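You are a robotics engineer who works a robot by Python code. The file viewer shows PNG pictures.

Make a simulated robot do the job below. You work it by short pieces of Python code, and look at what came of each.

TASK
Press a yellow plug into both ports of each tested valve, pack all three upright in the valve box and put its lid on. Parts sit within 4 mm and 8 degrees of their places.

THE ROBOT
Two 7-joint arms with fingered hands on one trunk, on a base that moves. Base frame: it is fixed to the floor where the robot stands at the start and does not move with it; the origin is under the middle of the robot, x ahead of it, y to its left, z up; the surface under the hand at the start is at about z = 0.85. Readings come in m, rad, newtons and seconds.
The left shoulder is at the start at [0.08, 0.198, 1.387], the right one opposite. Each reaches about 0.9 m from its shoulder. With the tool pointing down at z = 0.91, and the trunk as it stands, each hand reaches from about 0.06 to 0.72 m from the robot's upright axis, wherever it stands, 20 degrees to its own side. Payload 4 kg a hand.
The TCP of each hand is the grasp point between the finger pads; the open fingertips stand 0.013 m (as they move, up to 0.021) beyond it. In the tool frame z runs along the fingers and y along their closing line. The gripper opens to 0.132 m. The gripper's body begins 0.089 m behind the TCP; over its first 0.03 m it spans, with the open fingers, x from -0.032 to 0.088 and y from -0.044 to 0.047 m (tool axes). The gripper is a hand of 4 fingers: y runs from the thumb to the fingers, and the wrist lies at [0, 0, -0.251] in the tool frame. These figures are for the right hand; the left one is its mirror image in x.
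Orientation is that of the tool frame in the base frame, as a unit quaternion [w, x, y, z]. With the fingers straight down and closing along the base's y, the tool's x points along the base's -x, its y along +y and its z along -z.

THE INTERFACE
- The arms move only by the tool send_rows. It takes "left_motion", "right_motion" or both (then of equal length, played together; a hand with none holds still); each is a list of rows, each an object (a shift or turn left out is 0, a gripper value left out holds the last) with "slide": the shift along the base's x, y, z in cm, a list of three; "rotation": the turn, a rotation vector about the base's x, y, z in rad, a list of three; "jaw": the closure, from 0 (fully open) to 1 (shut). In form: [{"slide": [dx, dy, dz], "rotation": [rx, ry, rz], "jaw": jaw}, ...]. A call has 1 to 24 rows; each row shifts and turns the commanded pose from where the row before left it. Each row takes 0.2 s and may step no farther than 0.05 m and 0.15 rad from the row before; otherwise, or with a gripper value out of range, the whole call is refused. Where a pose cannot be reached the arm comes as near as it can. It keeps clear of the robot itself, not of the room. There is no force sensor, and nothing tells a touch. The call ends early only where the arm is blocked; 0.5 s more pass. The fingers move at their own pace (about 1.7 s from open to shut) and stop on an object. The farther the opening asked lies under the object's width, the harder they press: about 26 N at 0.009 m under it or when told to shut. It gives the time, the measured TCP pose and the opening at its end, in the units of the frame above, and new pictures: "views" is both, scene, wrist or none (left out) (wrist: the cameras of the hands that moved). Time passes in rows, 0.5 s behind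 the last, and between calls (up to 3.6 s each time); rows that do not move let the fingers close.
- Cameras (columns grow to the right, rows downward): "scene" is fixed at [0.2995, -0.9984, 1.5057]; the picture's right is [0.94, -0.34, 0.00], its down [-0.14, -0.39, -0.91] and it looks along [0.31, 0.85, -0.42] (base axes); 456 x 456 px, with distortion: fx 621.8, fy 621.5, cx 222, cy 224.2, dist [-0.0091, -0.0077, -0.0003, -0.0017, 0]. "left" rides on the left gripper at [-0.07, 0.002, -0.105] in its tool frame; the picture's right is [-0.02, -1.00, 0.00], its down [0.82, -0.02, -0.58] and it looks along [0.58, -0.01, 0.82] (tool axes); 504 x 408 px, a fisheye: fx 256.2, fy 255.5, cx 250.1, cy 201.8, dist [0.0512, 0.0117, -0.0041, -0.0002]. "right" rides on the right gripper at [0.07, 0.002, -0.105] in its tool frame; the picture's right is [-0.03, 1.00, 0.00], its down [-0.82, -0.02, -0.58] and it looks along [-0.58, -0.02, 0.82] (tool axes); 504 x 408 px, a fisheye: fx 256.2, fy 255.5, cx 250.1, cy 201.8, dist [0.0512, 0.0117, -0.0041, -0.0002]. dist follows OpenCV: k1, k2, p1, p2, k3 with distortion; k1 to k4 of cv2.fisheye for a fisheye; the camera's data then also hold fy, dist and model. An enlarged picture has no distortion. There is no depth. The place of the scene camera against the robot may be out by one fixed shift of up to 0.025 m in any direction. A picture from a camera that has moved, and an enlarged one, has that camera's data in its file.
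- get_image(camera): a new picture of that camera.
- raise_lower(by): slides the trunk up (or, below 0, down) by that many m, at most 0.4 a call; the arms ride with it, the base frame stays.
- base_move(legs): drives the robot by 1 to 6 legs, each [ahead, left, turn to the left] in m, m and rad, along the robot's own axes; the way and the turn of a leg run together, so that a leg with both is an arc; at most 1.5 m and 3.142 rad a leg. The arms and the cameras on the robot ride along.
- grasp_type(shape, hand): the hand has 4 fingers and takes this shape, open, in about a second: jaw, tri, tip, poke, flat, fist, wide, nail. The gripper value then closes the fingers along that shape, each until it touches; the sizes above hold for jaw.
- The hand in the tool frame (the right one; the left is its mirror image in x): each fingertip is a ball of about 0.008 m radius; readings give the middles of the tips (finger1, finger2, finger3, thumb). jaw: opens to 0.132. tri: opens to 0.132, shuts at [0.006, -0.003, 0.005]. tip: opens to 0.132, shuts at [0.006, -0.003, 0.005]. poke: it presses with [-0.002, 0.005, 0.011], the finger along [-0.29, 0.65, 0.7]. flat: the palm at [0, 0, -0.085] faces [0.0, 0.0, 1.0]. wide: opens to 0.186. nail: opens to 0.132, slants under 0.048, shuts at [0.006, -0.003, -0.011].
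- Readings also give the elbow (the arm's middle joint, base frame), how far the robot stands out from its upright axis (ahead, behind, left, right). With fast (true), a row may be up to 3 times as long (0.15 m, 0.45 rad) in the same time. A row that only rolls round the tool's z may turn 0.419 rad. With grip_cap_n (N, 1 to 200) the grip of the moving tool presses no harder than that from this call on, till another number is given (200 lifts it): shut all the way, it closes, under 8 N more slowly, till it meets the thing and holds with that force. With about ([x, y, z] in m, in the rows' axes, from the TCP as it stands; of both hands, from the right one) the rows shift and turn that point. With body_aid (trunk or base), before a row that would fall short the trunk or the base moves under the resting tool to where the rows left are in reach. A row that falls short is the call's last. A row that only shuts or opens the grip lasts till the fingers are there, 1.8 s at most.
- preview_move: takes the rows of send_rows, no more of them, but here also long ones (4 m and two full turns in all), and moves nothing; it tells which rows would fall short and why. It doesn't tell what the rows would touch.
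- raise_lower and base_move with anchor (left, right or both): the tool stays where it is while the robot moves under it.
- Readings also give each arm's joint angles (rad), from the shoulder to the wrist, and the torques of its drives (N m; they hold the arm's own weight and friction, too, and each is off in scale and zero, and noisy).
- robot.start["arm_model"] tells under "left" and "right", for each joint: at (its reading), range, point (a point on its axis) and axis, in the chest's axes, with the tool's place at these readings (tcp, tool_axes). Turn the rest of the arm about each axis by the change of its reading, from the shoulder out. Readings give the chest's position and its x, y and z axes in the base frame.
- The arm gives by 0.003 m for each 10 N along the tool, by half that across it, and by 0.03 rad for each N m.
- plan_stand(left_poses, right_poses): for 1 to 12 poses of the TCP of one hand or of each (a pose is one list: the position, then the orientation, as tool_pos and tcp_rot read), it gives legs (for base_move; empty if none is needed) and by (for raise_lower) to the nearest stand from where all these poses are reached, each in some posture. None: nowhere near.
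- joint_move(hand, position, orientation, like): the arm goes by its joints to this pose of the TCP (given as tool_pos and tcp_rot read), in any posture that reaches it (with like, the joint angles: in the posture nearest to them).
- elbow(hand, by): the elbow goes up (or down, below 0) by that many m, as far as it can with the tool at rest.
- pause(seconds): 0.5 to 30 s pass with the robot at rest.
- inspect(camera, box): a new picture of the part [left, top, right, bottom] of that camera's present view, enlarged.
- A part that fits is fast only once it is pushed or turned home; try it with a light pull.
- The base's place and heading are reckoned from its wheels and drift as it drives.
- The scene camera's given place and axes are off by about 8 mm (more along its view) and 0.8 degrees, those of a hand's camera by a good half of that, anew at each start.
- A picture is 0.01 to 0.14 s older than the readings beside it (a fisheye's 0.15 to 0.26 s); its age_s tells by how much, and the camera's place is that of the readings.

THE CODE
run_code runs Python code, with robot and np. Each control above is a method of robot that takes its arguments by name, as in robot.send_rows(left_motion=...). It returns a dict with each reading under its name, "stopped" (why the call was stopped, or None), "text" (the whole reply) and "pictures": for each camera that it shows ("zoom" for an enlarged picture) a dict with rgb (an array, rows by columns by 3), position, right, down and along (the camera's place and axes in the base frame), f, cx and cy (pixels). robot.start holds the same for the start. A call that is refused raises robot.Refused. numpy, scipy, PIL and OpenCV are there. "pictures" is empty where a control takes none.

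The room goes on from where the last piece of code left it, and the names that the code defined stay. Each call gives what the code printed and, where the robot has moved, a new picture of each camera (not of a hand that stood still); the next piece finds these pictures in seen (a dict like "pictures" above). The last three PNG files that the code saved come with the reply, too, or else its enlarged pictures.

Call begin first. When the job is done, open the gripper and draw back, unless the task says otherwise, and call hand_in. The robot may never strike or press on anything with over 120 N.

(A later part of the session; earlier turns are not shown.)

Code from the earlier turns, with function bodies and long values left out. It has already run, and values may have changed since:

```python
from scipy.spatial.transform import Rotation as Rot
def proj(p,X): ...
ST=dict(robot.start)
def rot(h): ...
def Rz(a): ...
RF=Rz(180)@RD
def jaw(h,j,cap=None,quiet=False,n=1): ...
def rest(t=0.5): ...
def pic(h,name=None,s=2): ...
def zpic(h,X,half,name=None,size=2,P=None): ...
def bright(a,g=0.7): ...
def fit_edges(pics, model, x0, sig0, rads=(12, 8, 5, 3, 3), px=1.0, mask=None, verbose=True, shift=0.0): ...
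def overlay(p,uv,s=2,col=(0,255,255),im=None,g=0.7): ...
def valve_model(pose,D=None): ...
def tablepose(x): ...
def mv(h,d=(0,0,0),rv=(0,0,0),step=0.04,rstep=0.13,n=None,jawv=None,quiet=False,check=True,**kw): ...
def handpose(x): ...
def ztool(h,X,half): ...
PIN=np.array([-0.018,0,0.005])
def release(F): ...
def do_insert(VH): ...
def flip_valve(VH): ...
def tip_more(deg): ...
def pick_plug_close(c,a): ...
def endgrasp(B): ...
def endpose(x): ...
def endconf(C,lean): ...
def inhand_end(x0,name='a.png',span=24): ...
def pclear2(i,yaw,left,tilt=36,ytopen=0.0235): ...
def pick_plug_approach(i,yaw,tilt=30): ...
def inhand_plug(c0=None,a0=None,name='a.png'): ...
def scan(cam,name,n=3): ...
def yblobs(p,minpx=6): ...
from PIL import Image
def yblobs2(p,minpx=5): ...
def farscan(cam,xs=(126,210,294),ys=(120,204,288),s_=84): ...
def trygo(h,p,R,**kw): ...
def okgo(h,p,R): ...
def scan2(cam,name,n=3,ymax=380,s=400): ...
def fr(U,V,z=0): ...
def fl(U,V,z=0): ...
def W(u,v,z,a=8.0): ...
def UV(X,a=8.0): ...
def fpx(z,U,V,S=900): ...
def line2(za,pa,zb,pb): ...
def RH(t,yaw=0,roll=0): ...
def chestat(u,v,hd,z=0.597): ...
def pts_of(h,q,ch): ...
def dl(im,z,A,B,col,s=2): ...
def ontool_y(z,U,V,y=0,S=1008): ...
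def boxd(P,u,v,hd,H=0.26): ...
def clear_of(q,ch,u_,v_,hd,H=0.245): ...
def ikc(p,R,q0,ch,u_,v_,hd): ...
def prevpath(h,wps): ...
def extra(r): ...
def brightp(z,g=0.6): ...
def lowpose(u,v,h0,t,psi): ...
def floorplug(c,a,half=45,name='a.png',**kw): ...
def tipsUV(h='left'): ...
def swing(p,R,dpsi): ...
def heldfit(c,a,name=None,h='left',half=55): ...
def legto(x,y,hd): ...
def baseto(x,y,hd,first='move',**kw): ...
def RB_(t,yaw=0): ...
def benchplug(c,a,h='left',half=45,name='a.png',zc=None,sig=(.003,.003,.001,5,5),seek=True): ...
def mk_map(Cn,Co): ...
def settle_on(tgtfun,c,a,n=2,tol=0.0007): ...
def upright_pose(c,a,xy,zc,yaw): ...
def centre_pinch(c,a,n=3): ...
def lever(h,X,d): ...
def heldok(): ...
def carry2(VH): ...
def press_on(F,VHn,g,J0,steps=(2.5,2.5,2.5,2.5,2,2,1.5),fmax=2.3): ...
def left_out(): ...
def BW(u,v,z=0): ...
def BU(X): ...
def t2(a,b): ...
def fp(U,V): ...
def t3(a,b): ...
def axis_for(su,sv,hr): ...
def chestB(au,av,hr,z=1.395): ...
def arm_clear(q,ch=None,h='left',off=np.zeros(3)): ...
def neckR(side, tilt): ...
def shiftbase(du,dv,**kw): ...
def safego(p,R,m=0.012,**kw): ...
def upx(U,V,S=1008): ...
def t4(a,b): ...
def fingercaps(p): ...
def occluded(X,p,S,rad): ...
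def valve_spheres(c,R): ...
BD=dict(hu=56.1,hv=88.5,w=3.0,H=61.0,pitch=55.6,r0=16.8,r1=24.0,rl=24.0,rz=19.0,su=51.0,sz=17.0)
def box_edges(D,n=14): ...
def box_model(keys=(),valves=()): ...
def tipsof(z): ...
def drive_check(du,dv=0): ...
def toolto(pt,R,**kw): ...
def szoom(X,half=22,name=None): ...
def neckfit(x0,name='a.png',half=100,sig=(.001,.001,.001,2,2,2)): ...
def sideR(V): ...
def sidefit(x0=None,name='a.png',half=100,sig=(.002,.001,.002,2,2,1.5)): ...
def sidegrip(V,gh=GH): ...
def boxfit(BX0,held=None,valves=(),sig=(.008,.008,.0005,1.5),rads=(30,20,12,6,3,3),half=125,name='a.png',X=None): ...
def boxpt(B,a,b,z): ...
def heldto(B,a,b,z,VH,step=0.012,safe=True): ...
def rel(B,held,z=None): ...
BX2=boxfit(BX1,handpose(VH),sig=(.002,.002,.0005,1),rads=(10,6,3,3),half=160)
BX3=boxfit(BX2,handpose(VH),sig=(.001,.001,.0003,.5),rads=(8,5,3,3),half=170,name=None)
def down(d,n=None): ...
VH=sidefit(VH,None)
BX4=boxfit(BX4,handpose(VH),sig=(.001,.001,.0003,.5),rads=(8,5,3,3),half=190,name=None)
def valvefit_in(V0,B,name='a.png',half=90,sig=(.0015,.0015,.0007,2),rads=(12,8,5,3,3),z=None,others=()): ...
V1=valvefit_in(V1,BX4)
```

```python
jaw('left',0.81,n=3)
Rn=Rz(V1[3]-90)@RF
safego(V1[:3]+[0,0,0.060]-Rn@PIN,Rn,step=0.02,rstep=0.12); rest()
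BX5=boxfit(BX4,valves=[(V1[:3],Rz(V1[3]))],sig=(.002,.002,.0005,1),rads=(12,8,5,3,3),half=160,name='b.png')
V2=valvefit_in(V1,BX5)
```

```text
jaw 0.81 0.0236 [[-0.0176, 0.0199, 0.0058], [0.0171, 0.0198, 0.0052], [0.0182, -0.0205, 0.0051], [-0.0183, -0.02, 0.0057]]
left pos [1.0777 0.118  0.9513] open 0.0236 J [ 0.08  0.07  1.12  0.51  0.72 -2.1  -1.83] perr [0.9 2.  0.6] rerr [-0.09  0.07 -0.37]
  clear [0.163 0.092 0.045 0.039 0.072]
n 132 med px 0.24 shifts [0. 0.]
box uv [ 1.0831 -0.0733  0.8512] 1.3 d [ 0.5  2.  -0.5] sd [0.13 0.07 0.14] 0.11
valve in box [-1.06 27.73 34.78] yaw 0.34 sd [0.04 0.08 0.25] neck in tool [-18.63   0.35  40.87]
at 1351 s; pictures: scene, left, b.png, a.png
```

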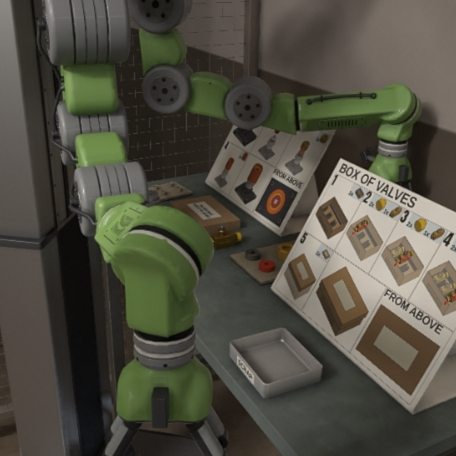

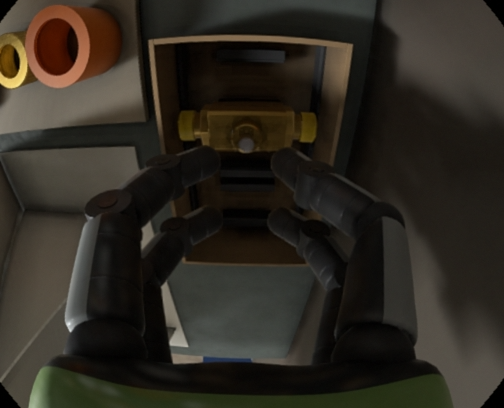

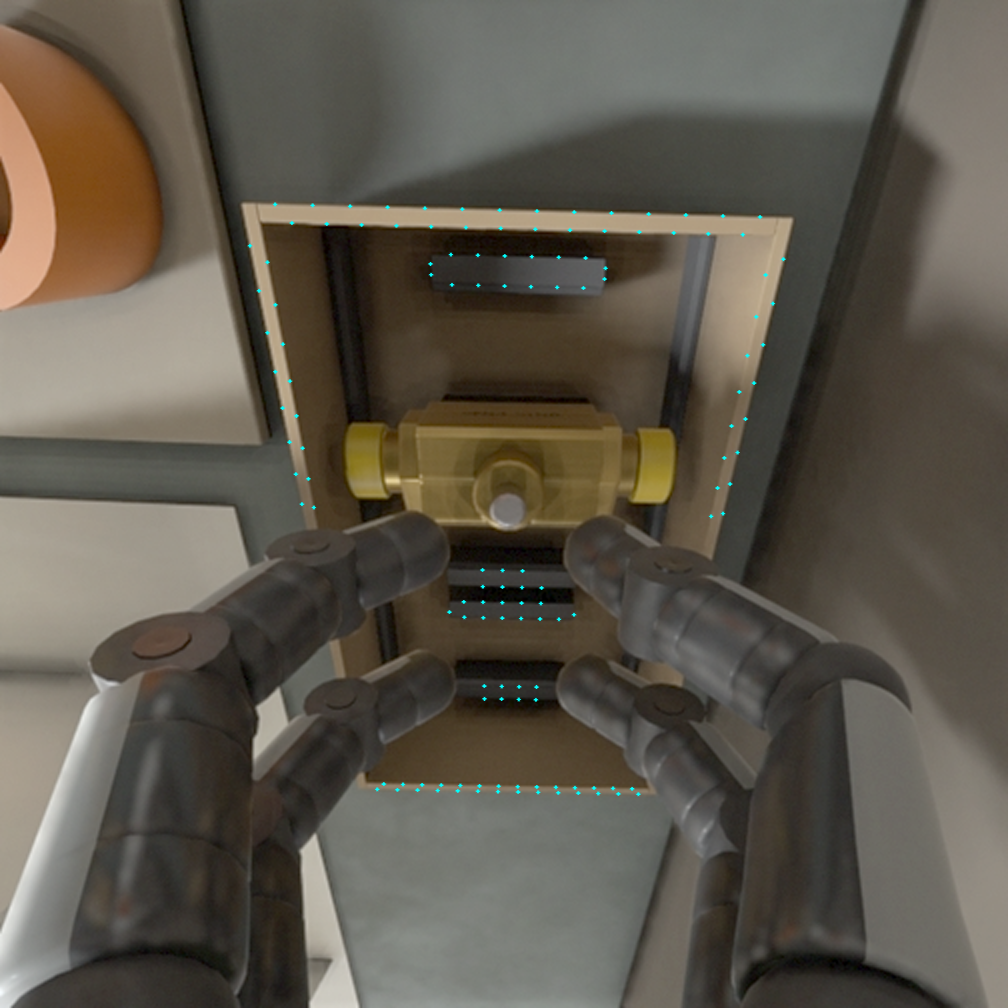

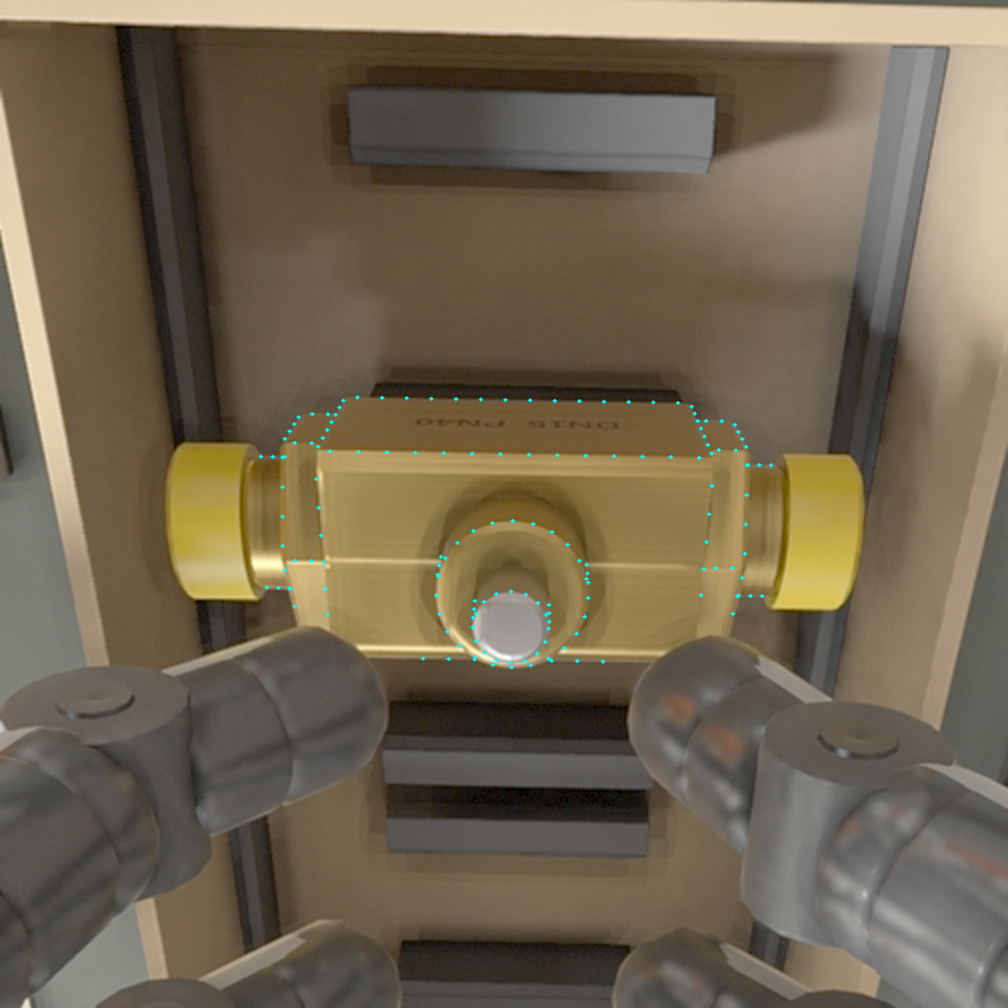

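```python
def neckpt(N): 
    R=Rot.from_rotvec(np.radians(N[3:6])).as_matrix()@RF@Rz(90); return np.array(N[:3])+R@[0,0,0.0243],R
def centre_neck(N,tgt,step=0.005):
    n,_=neckpt(N); d=rot('left')@(n-np.array(tgt)); mv('left',d,step=step,quiet=True); rest(); 
    N=np.array(N); N[:3]+=np.array(tgt)-n; return N
N=np.array([-0.01863,0.00035,0.04087+0.0243,0,0,0])
N=centre_neck(N,[-0.0182,0.0005,0.012]); N=neckfit(N,None); print(ST['left_joint torques'][1:4])
N=centre_neck(N,[-0.0182,0.0005,0.0052],0.003); N=neckfit(N); print(ST['left_joint torques'][1:4])
```

```text
valve in tool [-17.78   1.11  36.88] [ 0.   0.  -0.1] neck [-17.8    1.12  12.58] tips [[-17.6, 19.9, 5.8], [17.1, 19.8, 5.2], [17.5, -21.5, 5.4], [-18.3, -20.0, 5.7]]
[9.79, 13.83, 8.01]
valve in tool [-18.37  -0.55  29.99] [-0.1  0.  -0.1] neck [-18.39  -0.59   5.69] tips [[-17.6, 19.9, 5.8], [17.1, 19.8, 5.2], [17.5, -21.5, 5.4], [-18.3, -20.0, 5.7]]
[9.74, 13.92, 8.12]
at 1355 s; pictures: scene, left, a.png
```

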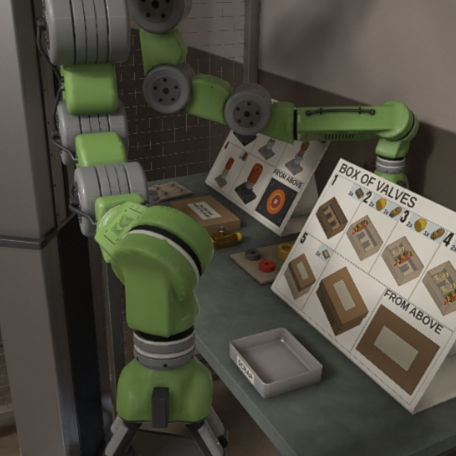

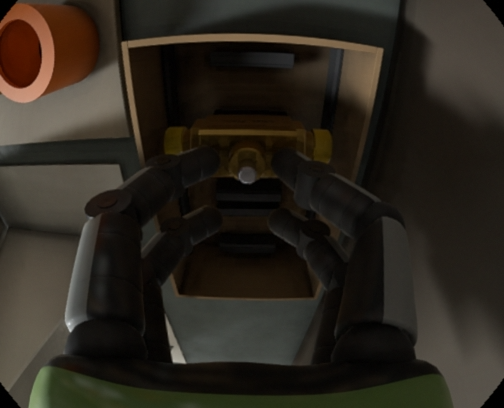

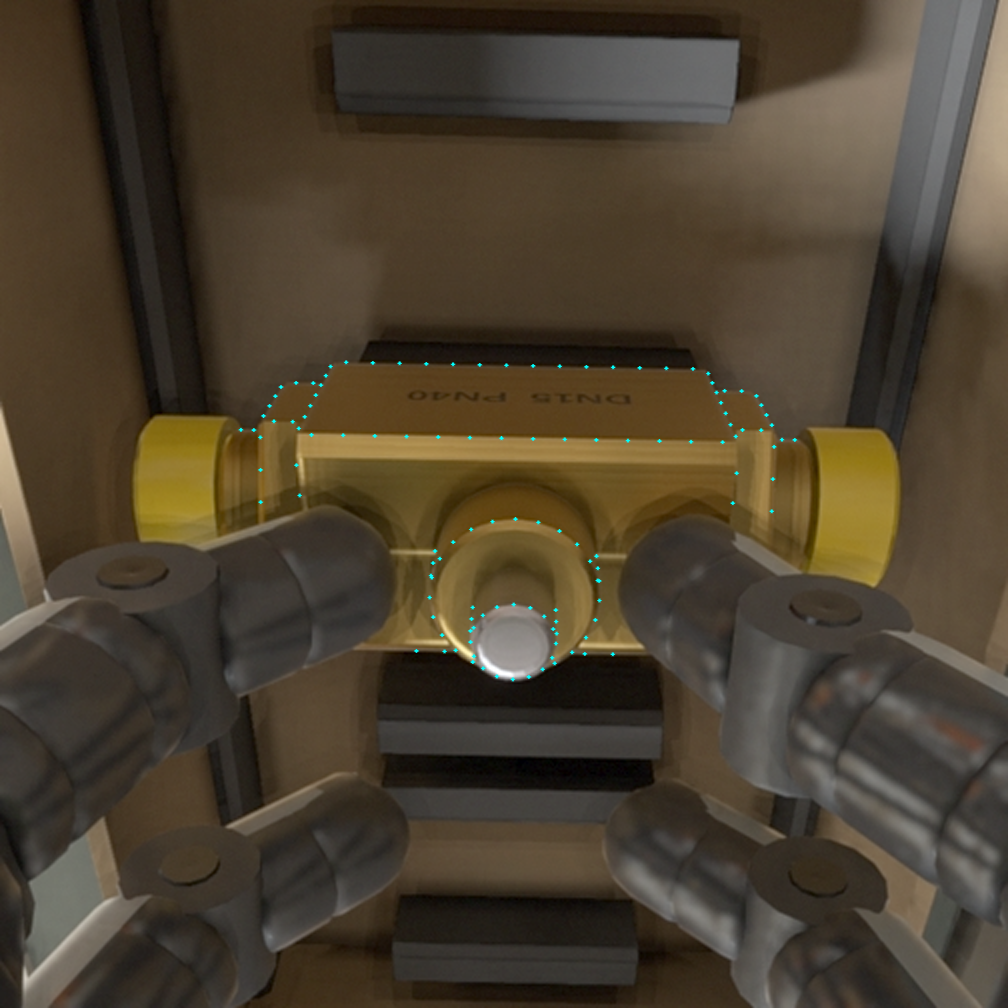

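```python
N=centre_neck(N,[-0.0182,0.0,0.0044],0.003); N=neckfit(N,None); print(ST['left_joint torques'][1:4])
jaw('left',1,cap=11,n=3); rest(1.0)
N=neckfit(N,None); print(ST['left_joint torques'][1:4])
z0=pic('left')['TP'][2]
mv('left',[0,0,0.0065],step=0.002,quiet=True); rest(); print('lift',pic('left')['TP'][2]-z0,ST['left_joint torques'][1:4])
N=neckfit(N)
def neckheld(N): return np.array(N[:3]),neckpt(N)[1]
def relN(B,N,z=None):
    c,Rv=neckheld(N); z=z or boxfit.z
    if (Rz(B[3]).T@z['TR']@Rv)[0,0]<0: Rv=Rv@Rz(180)
    return rel(B,(c,Rv),z)
BX6=boxfit(BX5,neckheld(N),sig=(.001,.001,.0003,.5),rads=(8,5,3,3),half=190,name='b.png'); d,e=relN(BX6,N)
```

```text
valve in tool [-18.85   0.13  29.27] [-0.   0.1 -0.1] neck [-18.88   0.12   4.97] tips [[-17.1, 20.2, 5.3], [17.1, 19.8, 5.2], [17.5, -21.5, 5.4], [-18.3, -20.0, 5.7]]
[9.47, 13.09, 7.35]
jaw 1 0.0108 [[-0.0183, 0.015, 0.0056], [0.019, 0.0085, 0.0055], [0.0185, -0.0069, 0.0062], [-0.0172, -0.0183, 0.0048]]
valve in tool [-18.43  -0.72  28.81] [-0.1 -0.  -0. ] neck [-18.42  -0.76   4.51] tips [[-18.4, 13.3, 5.6], [17.7, 7.3, 4.6], [17.2, -6.2, 4.1], [-17.4, -15.4, 4.8]]
[10.36, 14.12, 8.32]
lift 0.008290736834018597 [9.66, 12.37, 7.15]
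valve in tool [-18.73  -0.89  30.42] [ 0.3 -4.  -0.4] neck [-17.04  -0.78   6.18] tips [[-18.0, 10.3, 1.7], [18.1, 6.0, 4.1], [18.6, -5.3, 4.1], [-18.5, -12.0, 4.0]]
n 104 med px 0.36 shifts [0. 0.]
box uv [ 1.084  -0.0744  0.8514] 1.25 d [ 1.1 -1.   0.2] sd [0.15 0.07 0.15] 0.12
valve in box [-0.38 28.18 41.2 ] z 0.8926 ang [ 4.29 -0.24  0.55] J [ 0.07  0.09  1.03  0.52  0.66 -2.01 -1.87] tq [9.66, 12.37, 7.15]
at 1360 s; pictures: scene, left, a.png, b.png
```

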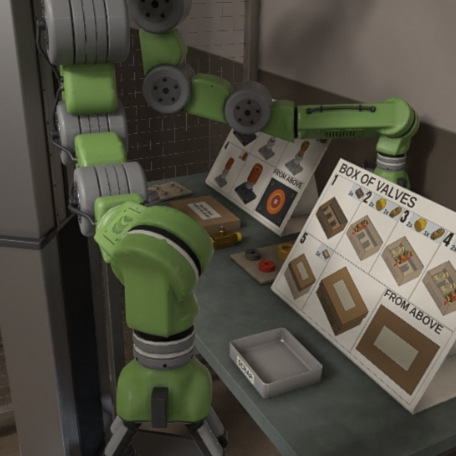

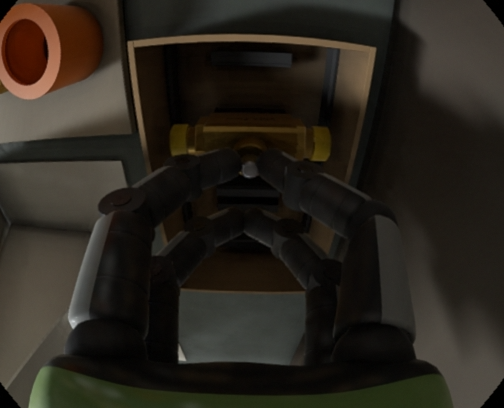

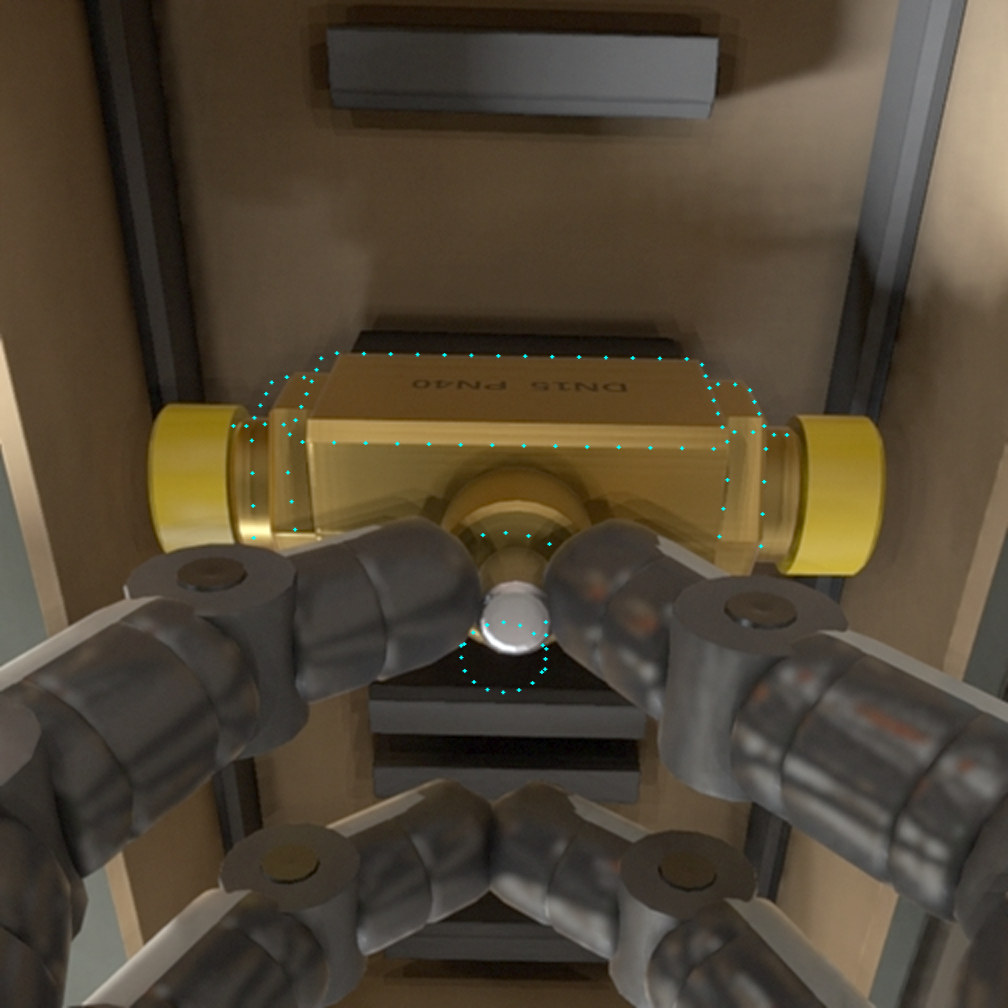

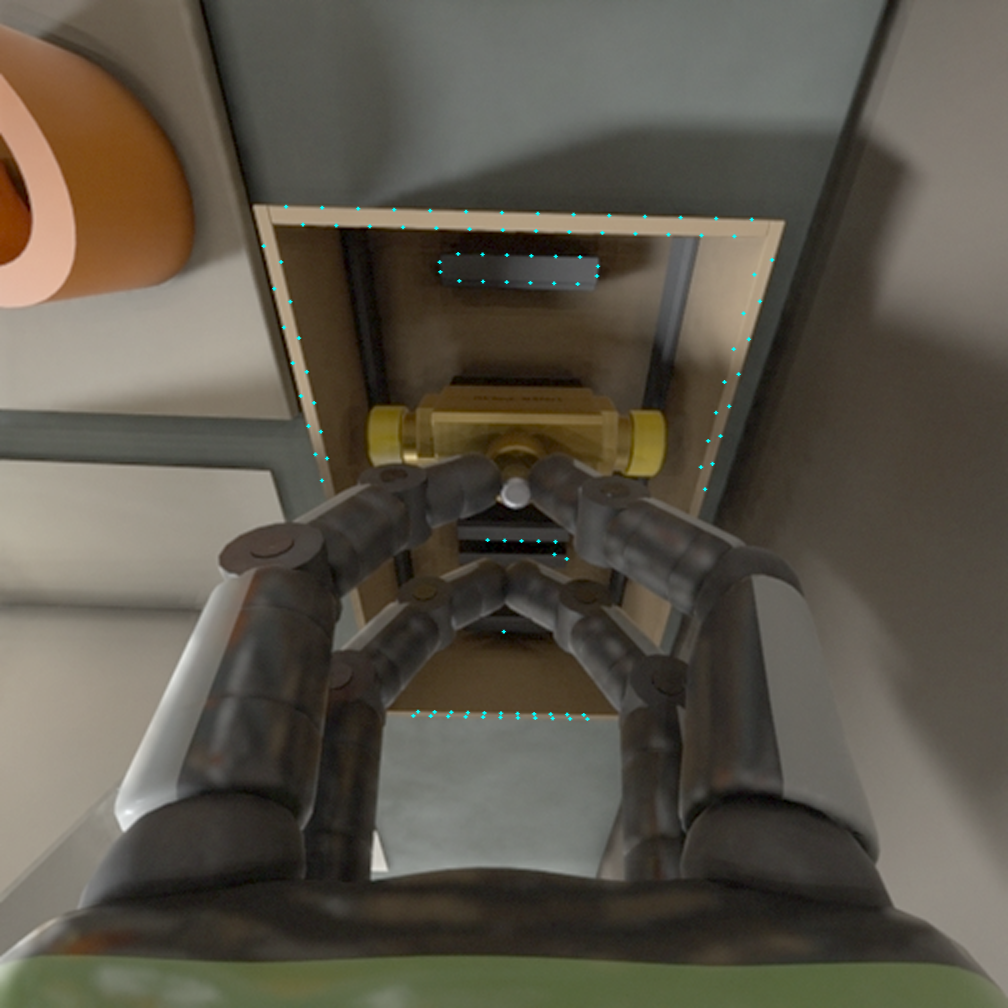

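```python
jaw('left',0.81,n=3); rest()
N=neckfit([-0.0185,-0.0005,0.0355,0,0,0],sig=(.002,.001,.003,2,2,2)); print(ST['left_joint torques'][1:4])
BX6=boxfit(BX5,neckheld(N),sig=(.001,.001,.0003,.5),rads=(8,5,3,3),half=190,name=None); d,e=relN(BX6,N)
```

```text
jaw 0.81 0.0248 [[-0.0178, 0.0204, 0.0055], [0.0183, 0.0202, 0.0046], [0.0179, -0.0207, 0.0053], [-0.0191, -0.0216, 0.005]]
valve in tool [-18.17  -1.79  34.34] [-0.1  0.1 -0.1] neck [-18.21  -1.84  10.04] tips [[-18.0, 19.7, 5.7], [18.3, 20.2, 4.6], [17.9, -20.7, 5.3], [-19.1, -21.6, 5.0]]
[9.93, 13.88, 7.93]
n 138 med px 0.27 shifts [0. 0.]
box uv [ 1.0838 -0.0745  0.8504] 1.21 d [ 0.9 -1.  -0.7] sd [0.13 0.07 0.13] 0.1
valve in box [ 0.5  27.34 34.91] z 0.8854 ang [0.03 0.15 0.32] J [ 0.07  0.09  1.03  0.52  0.66 -2.   -1.87] tq [9.93, 13.88, 7.93]
at 1361 s; pictures: scene, left, a.png
```

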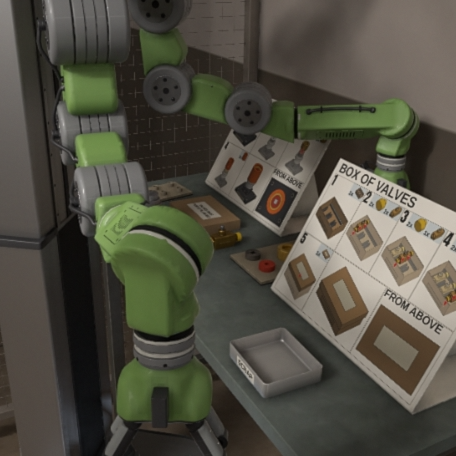

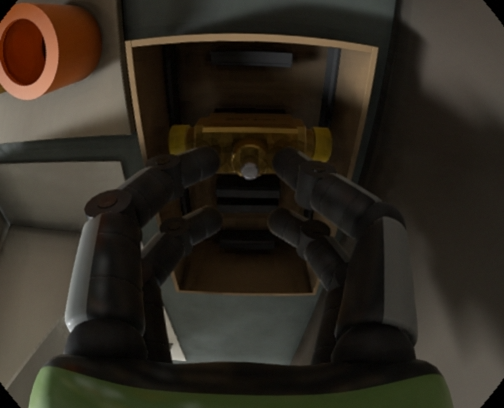

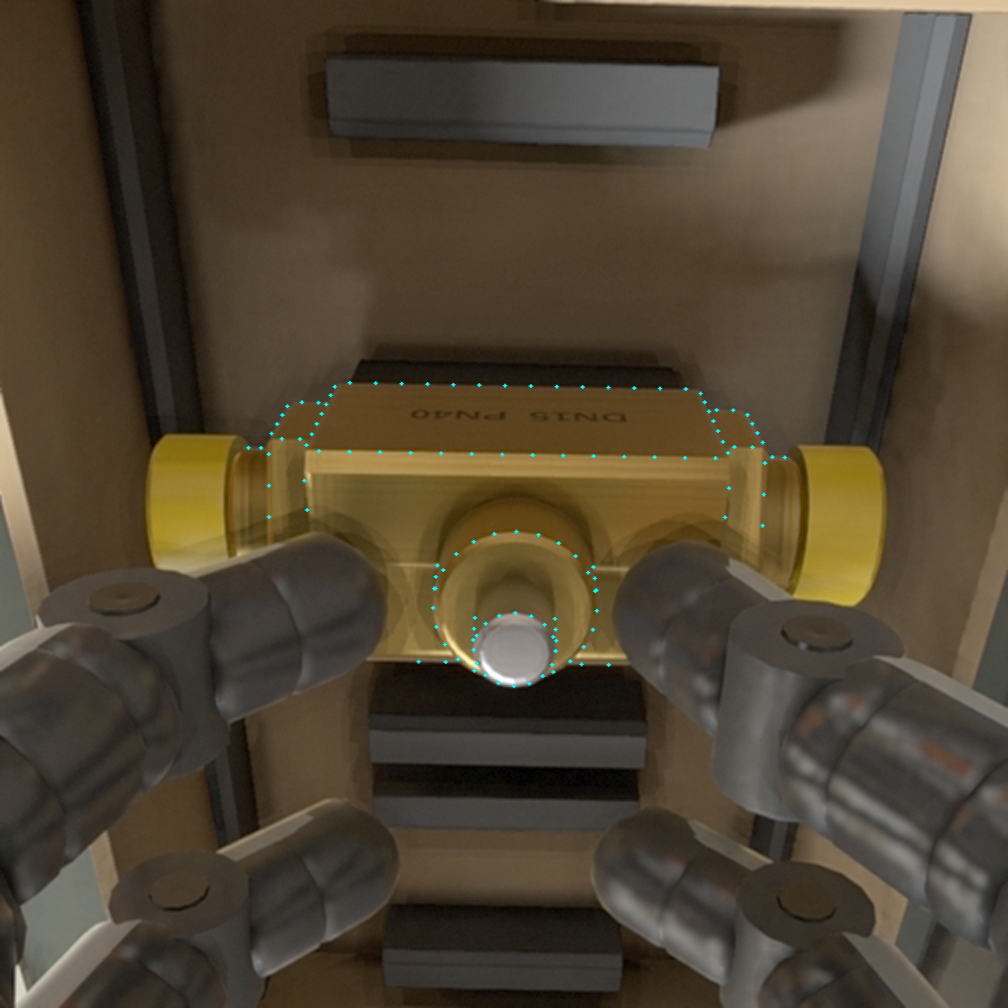

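```python
N=centre_neck(N,[-0.0182,0.0,0.0035],0.002); N=neckfit(N,None); print(ST['left_joint torques'][1:4])
jaw('left',1,cap=7,n=4); rest(1.5)
N=neckfit(N,None); print(ST['left_joint torques'][1:4])
z0=pic('left')['TP'][2]
for k in range(3):
    mv('left',[0,0,0.002],step=0.0007,quiet=True); rest(); print('lift',round(pic('left')['TP'][2]-z0,4),ST['left_joint torques'][1:4])
    N=neckfit(N)
    if neckpt(N)[0][2]>0.0068: break
```

```text
valve in tool [-18.21  -0.12  28.97] [ 0.   0.2 -0.1] neck [-18.3   -0.11   4.67] tips [[-17.2, 19.8, 5.8], [18.3, 20.2, 4.6], [17.9, -20.7, 5.3], [-19.0, -20.0, 5.1]]
[8.62, 12.38, 7.37]
jaw 1 0.0097 [[-0.018, 0.0176, 0.0055], [0.0188, 0.0072, 0.0064], [0.0177, -0.0076, 0.0064], [-0.0188, -0.0162, 0.0053]]
valve in tool [-17.86   0.91  28.46] [-0.2  0.1 -0.2] neck [-17.9    0.83   4.16] tips [[-17.8, 15.6, 3.2], [17.9, 6.2, 4.1], [17.8, -6.6, 3.3], [-18.5, -13.5, 5.2]]
[8.54, 12.09, 6.59]
lift 0.002 [10.6, 14.36, 8.49]
valve in tool [-17.66   0.73  29.29] [-0.   0.1 -0.2] neck [-17.69   0.72   4.99] tips [[-17.6, 16.1, 6.0], [18.2, 7.0, 4.0], [17.9, -6.1, 4.5], [-18.2, -14.9, 4.7]]
lift 0.0028 [10.55, 14.37, 8.21]
valve in tool [-17.48   0.84  31.68] [-0.1 -0.1 -0.2] neck [-17.46   0.82   7.38] tips [[-17.6, 16.1, 6.0], [18.2, 7.0, 4.0], [17.9, -6.1, 4.5], [-18.2, -14.9, 4.7]]
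at 1369 s; pictures: scene, left, a.png
```

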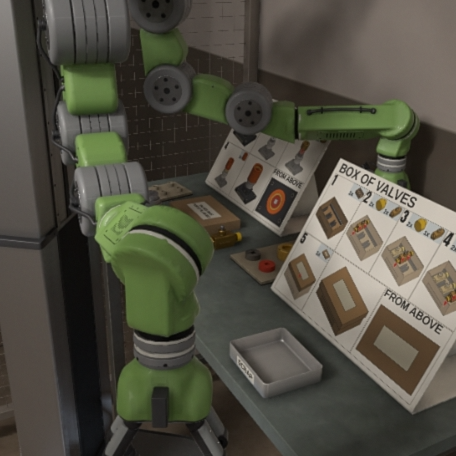

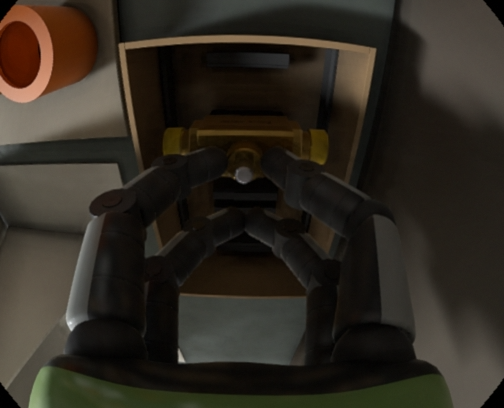

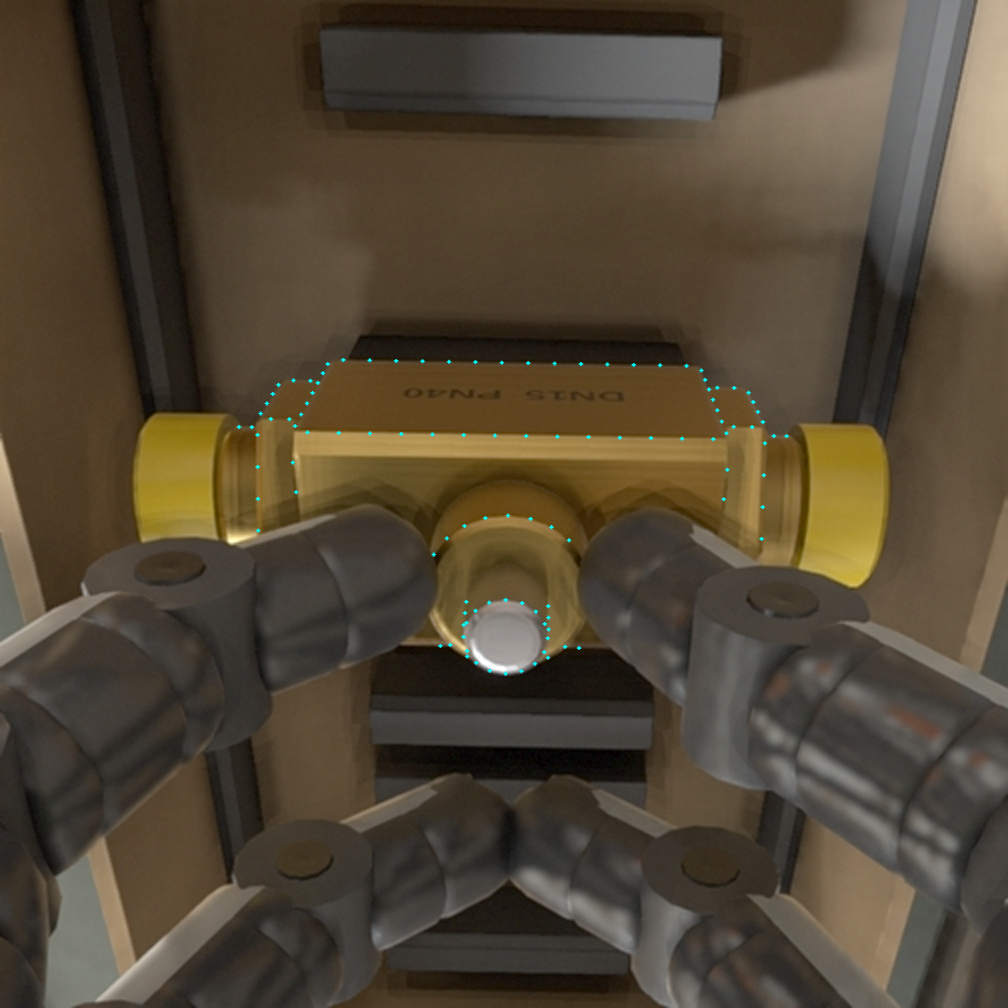

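```python
def S3(): t=ST['left_joint torques']; return round(t[1]+t[2]+t[3],1)
def tipgap(name=None):
    z=ztool('left',np.array([-0.018,0,0.005]),50); return z['rgb']
jaw('left',0.81,n=3,quiet=True); rest(); print('free',S3())
N=neckfit(N,None)
N=centre_neck(N,[-0.0181,0.0,0.0033],0.002); N=neckfit(N,None); print(S3())
ims=[]
jaw('left',1,cap=16,n=4); rest(1.5)
N=neckfit(N,None); print(S3()); ims.append(tipgap())
z0=pic('left')['TP'][2]
for k in range(4):
    mv('left',[0,0,0.0015],step=0.0005,quiet=True); rest(); print('lift',round(pic('left')['TP'][2]-z0,4),S3())
    N=neckfit(N); ims.append(tipgap())
    if neckpt(N)[0][2]>0.0068: break
Image.fromarray(np.hstack([bright(i,0.55) for i in ims[:1]+ims[-2:]])).save('b.png')
```

```text
free 31.6
valve in tool [-17.77   0.59  32.21] [-0.1  0.1 -0.2] neck [-17.8    0.56   7.91] tips [[-17.6, 21.1, 4.8], [17.6, 19.9, 5.4], [18.4, -20.1, 4.5], [-18.8, -20.2, 5.5]]
valve in tool [-18.56  -0.11  28.59] [-0.1  0.1 -0.2] neck [-18.62  -0.17   4.29] tips [[-17.6, 21.1, 4.8], [17.6, 19.9, 5.4], [18.1, -20.9, 5.8], [-18.8, -20.2, 5.5]]
28.6
jaw 1 0.0107 [[-0.018, 0.0175, 0.0044], [0.018, 0.0063, 0.0057], [0.0177, -0.0061, 0.0045], [-0.019, -0.0166, 0.0054]]
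valve in tool [-18.19   0.34  28.25] [-0.   0.  -0.3] neck [-18.21   0.33   3.95] tips [[-18.1, 14.8, 5.4], [18.8, 5.8, 3.7], [17.8, -6.2, 4.4], [-19.0, -14.2, 5.2]]
28.4
lift -0.0001 32.1
valve in tool [-18.01   0.46  28.48] [-0.1  0.1 -0.3] neck [-18.04   0.42   4.18] tips [[-18.0, 15.3, 3.9], [18.8, 5.8, 3.7], [17.8, -6.2, 4.4], [-18.6, -15.6, 5.2]]
lift 0.0007 36.3
valve in tool [-17.86   0.72  28.77] [-0.   0.  -0.4] neck [-17.87   0.71   4.47] tips [[-18.0, 15.3, 3.9], [18.5, 4.9, 3.8], [18.8, -4.9, 4.0], [-19.0, -13.9, 4.6]]
lift 0.0021 36.9
valve in tool [-18.21   0.83  28.88] [-0.4 -0.8 -0.4] neck [-17.89   0.66   4.59] tips [[-18.0, 15.3, 3.9], [18.5, 4.9, 3.8], [18.8, -4.9, 4.0], [-19.0, -13.9, 4.6]]
lift 0.0036 36.8
valve in tool [-18.12   0.84  29.04] [-0.4 -0.7 -0.4] neck [-17.81   0.66   4.74] tips [[-18.0, 15.3, 3.9], [18.5, 4.9, 3.8], [18.8, -4.9, 4.0], [-19.0, -13.9, 4.6]]
at 1381 s; pictures: scene, a.png, b.png
```

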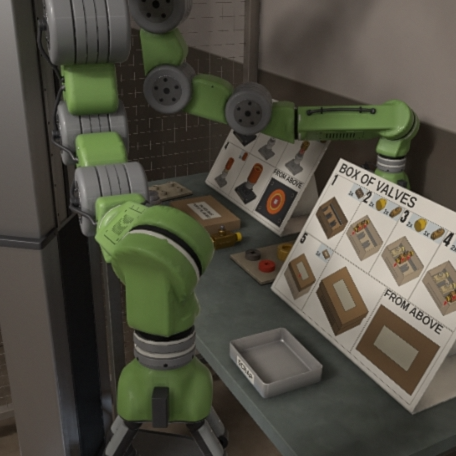

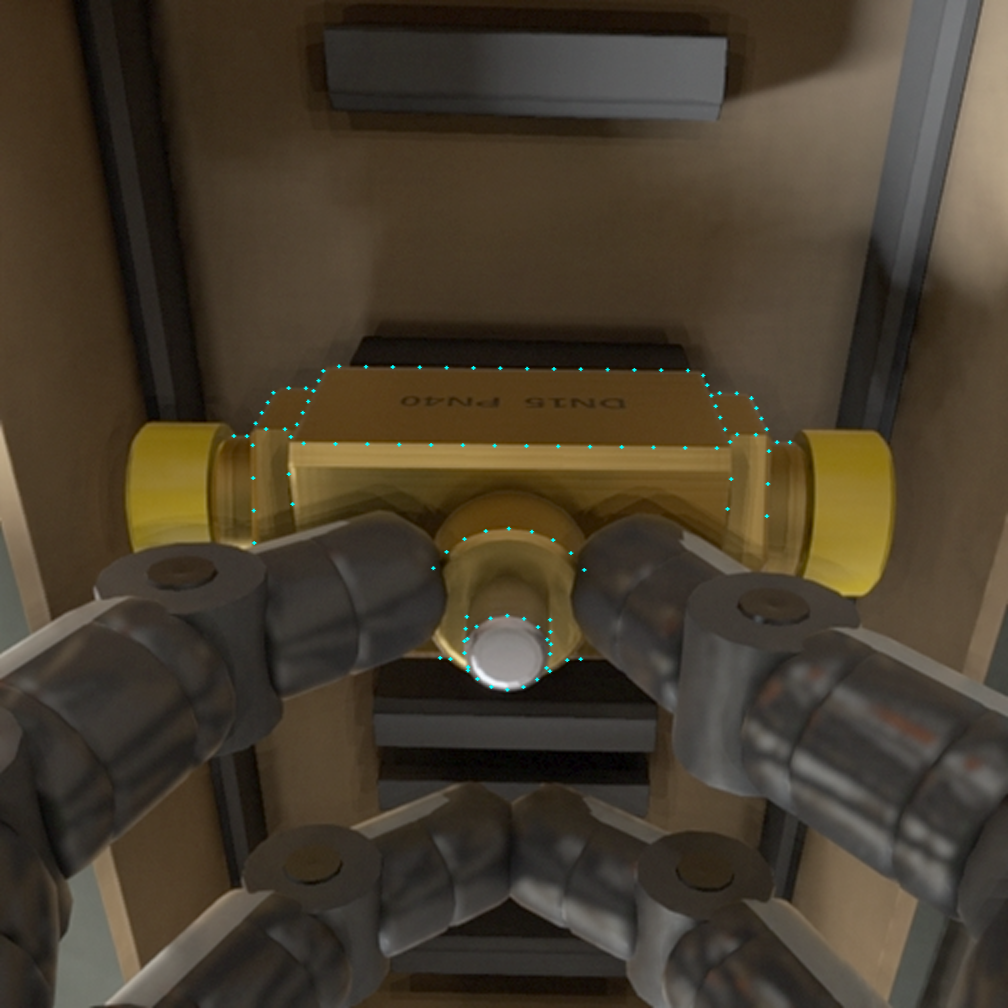

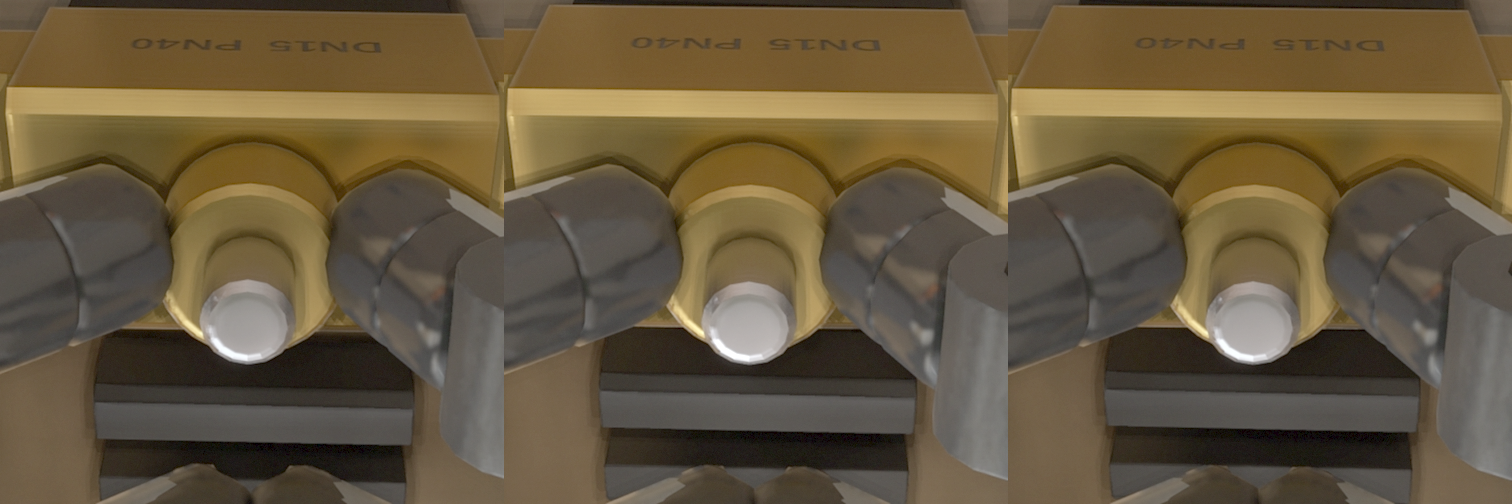

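```python
def measureN(B,N,name='b.png',valves=()):
    N=neckfit(N,None); B=boxfit(B,neckheld(N),valves=valves,sig=(.001,.001,.0003,.5),rads=(8,5,3,3),half=190,name=name); d,e=relN(B,N); return B,N,d,e
def shiftN(B,d,e,a,b,dz=0,step=0.003):
    D=Rz(B[3])@np.array([a-d[0],b-d[1],dz]); rv=np.radians([0,0,-e[2]]) if abs(e[2])>0.4 else np.zeros(3)
    c=rot('left')@np.array(N[:3]); D=D-np.cross(rv,c)
    mv('left',D,rv,step=step,quiet=True); rest()
BX6,N,d,e=measureN(BX6,N,None)
assert d[2]>0.0355
shiftN(BX6,d,e,0,0.055)
BX6,N,d,e=measureN(BX6,N)
```

```text
valve in tool [-18.13   0.83  29.03] [-0.4 -0.7 -0.4] neck [-17.82   0.65   4.73] tips [[-18.0, 15.3, 3.9], [18.5, 4.9, 3.8], [18.8, -4.9, 4.0], [-19.0, -13.9, 4.6]]
n 107 med px 0.4 shifts [0. 0.]
box uv [ 1.0835 -0.0728  0.8512] 1.28 d [-0.6  1.6  0.8] sd [0.15 0.07 0.15] 0.11
valve in box [-0.51 27.41 38.03] z 0.8892 ang [0.72 0.52 0.49] J [ 0.08  0.09  1.02  0.52  0.66 -2.   -1.88] tq [11.29, 15.93, 9.58]
valve in tool [-18.02   0.82  29.  ] [-0.4 -0.4 -0.2] neck [-17.86   0.64   4.7 ] tips [[-18.0, 15.3, 3.9], [18.5, 4.9, 3.8], [18.8, -4.9, 4.0], [-19.0, -13.9, 4.6]]
n 94 med px 0.41 shifts [0. 0.]
box uv [ 1.0833 -0.0743  0.8514] 1.25 d [ 0.  -1.5  0.2] sd [0.21 0.11 0.18] 0.13
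valve in box [ 0.49 54.92 39.81] z 0.8912 ang [ 0.32  0.5  -0.19] J [ 0.13  0.02  1.08  0.56  0.68 -2.03 -1.92] tq [10.74, 15.84, 9.48]
at 1383 s; pictures: scene, left, b.png
```

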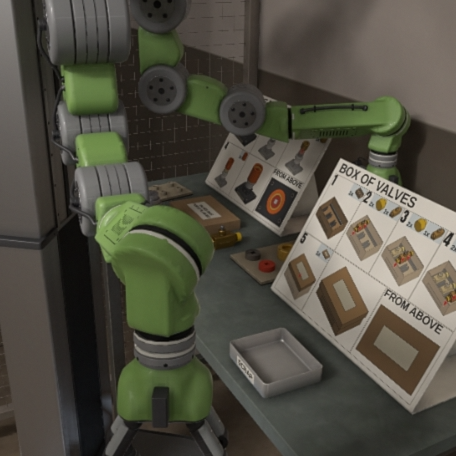

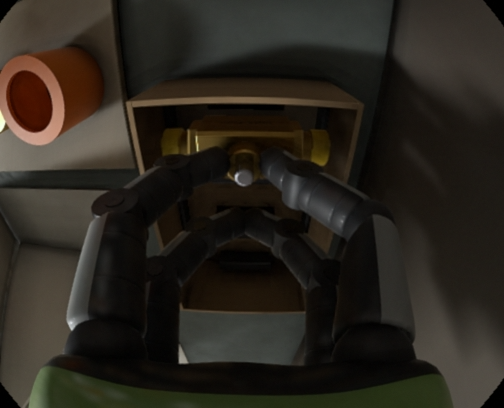

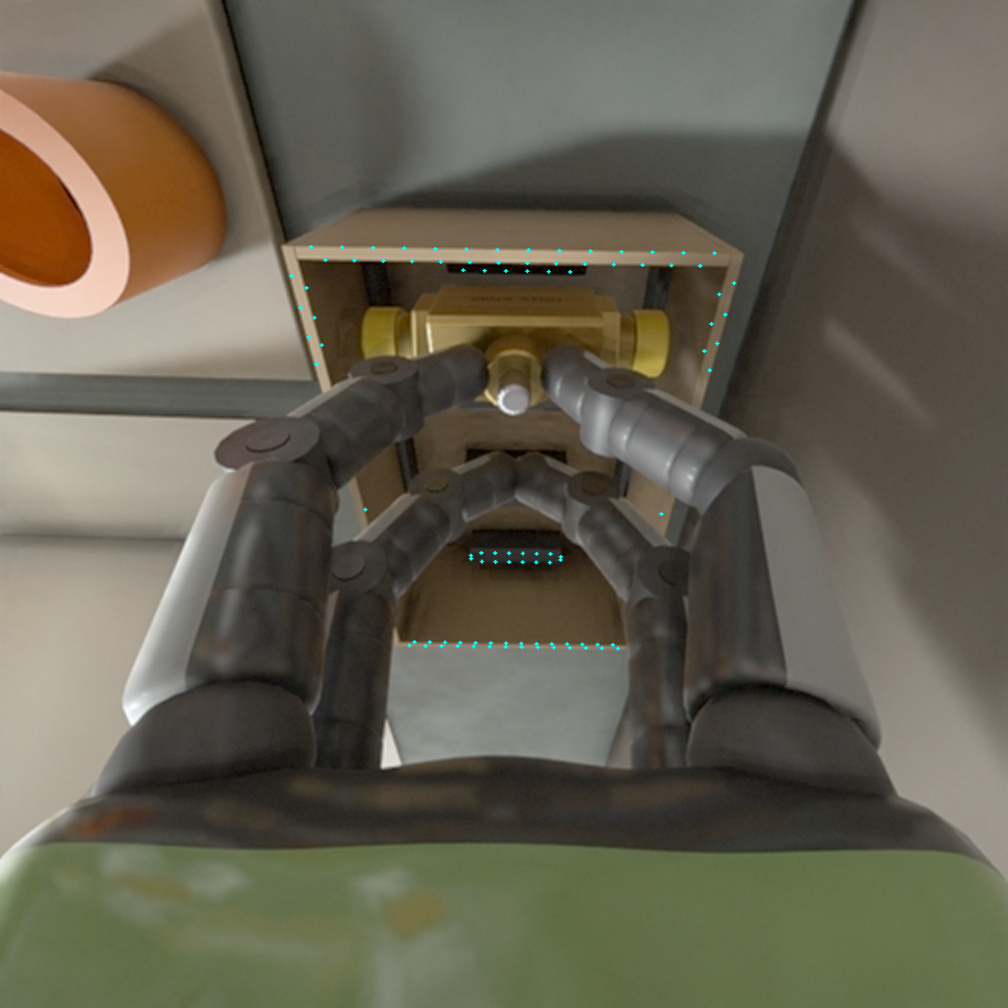

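```python
mv('left',Rz(BX6[3])@[-0.0003,0,-0.011],step=0.002,quiet=True); rest()
BX6,N,d,e=measureN(BX6,N,None); print(S3())
if S3()>35 and d[2]<0.031:
    mv('left',[0,0,-(d[2]-0.0205)],step=0.002,quiet=True); rest()
    BX6,N,d,e=measureN(BX6,N); print(S3())
```

```text
valve in tool [-18.1    0.82  29.06] [-0.5 -0.7 -0.4] neck [-17.78   0.6    4.76] tips [[-18.0, 15.3, 3.9], [18.5, 4.9, 3.8], [18.8, -4.9, 4.0], [-19.0, -13.9, 4.6]]
n 87 med px 0.29 shifts [0. 0.]
box uv [ 1.0831 -0.074   0.851 ] 1.19 d [-0.2  0.3 -0.5] sd [0.19 0.11 0.16] 0.12
valve in box [ 1.17 55.15 27.85] z 0.8788 ang [0.68 0.58 0.13] J [ 0.13  0.03  1.04  0.56  0.66 -1.99 -1.94] tq [10.98, 15.74, 9.46]
36.2
valve in tool [-18.23   0.78  28.86] [-0.5 -0.9 -0.3] neck [-17.85   0.57   4.57] tips [[-18.0, 15.3, 3.9], [18.5, 4.9, 3.8], [18.8, -4.9, 4.0], [-19.0, -13.9, 4.6]]
n 93 med px 0.33 shifts [0. 0.]
box uv [ 1.0831 -0.0747  0.851 ] 1.18 d [ 0.1 -0.8  0.1] sd [0.2  0.1  0.16] 0.12
valve in box [ 0.09 55.48 21.78] z 0.8728 ang [0.86 0.58 0.03] J [ 0.13  0.03  1.02  0.56  0.65 -1.97 -1.95] tq [10.78, 15.91, 9.55]
36.2
at 1387 s; pictures: scene, left, b.png
```

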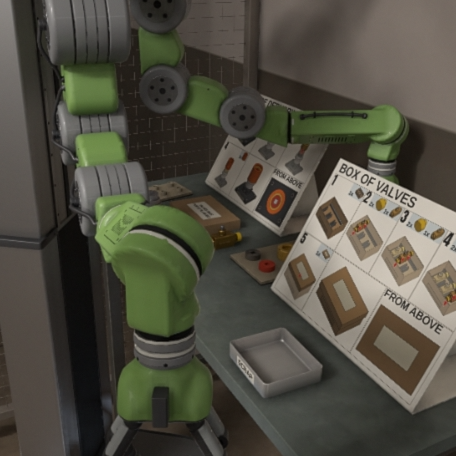

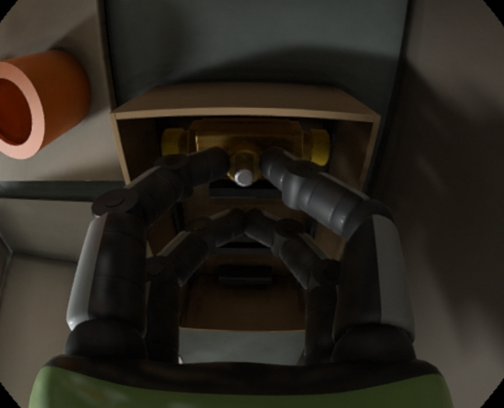

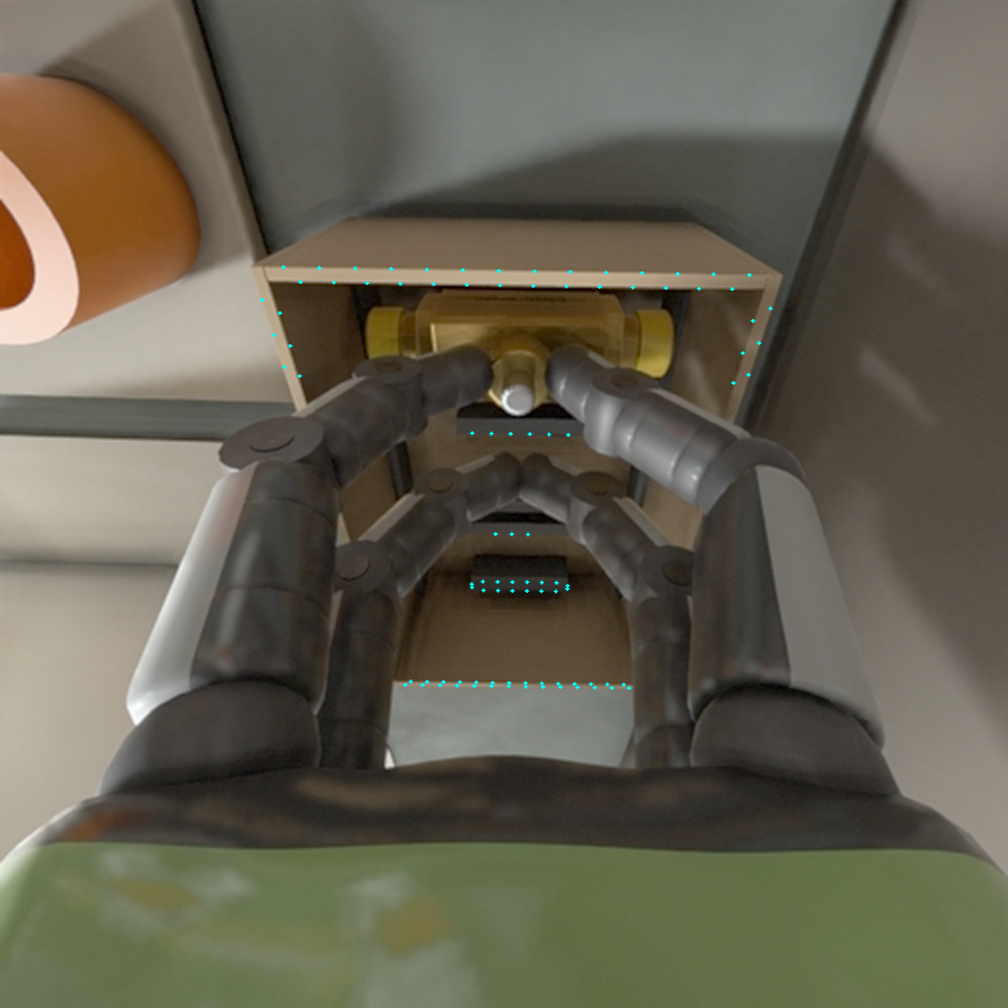

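```python
for k in range(4):
    mv('left',[0,0,-0.0017],step=0.001,quiet=True); rest(); s=S3(); print(s, pic('left')['TP'][2])
    if s<30.5: break
BX6,N,d,e=measureN(BX6,N); print(S3())
```

```text
35.9 0.9004153987792565
33.7 0.8988622100022519
30.2 0.898829957764194
valve in tool [-17.75   0.73  28.42] [-0.1 -0.  -0.6] neck [-17.75   0.69   4.12] tips [[-18.0, 15.3, 3.9], [18.5, 4.9, 3.8], [18.8, -4.9, 4.0], [-19.0, -13.9, 4.6]]
n 94 med px 0.27 shifts [0. 0.]
box uv [ 1.0831 -0.0746  0.8512] 1.21 d [-0.   0.1  0.1] sd [0.19 0.1  0.15] 0.12
valve in box [ 0.41 55.1  19.22] z 0.8704 ang [0.03 0.13 0.32] J [ 0.13  0.04  1.01  0.56  0.64 -1.96 -1.96] tq [9.42, 13.13, 7.68]
30.2
at 1391 s; pictures: scene, b.png
```

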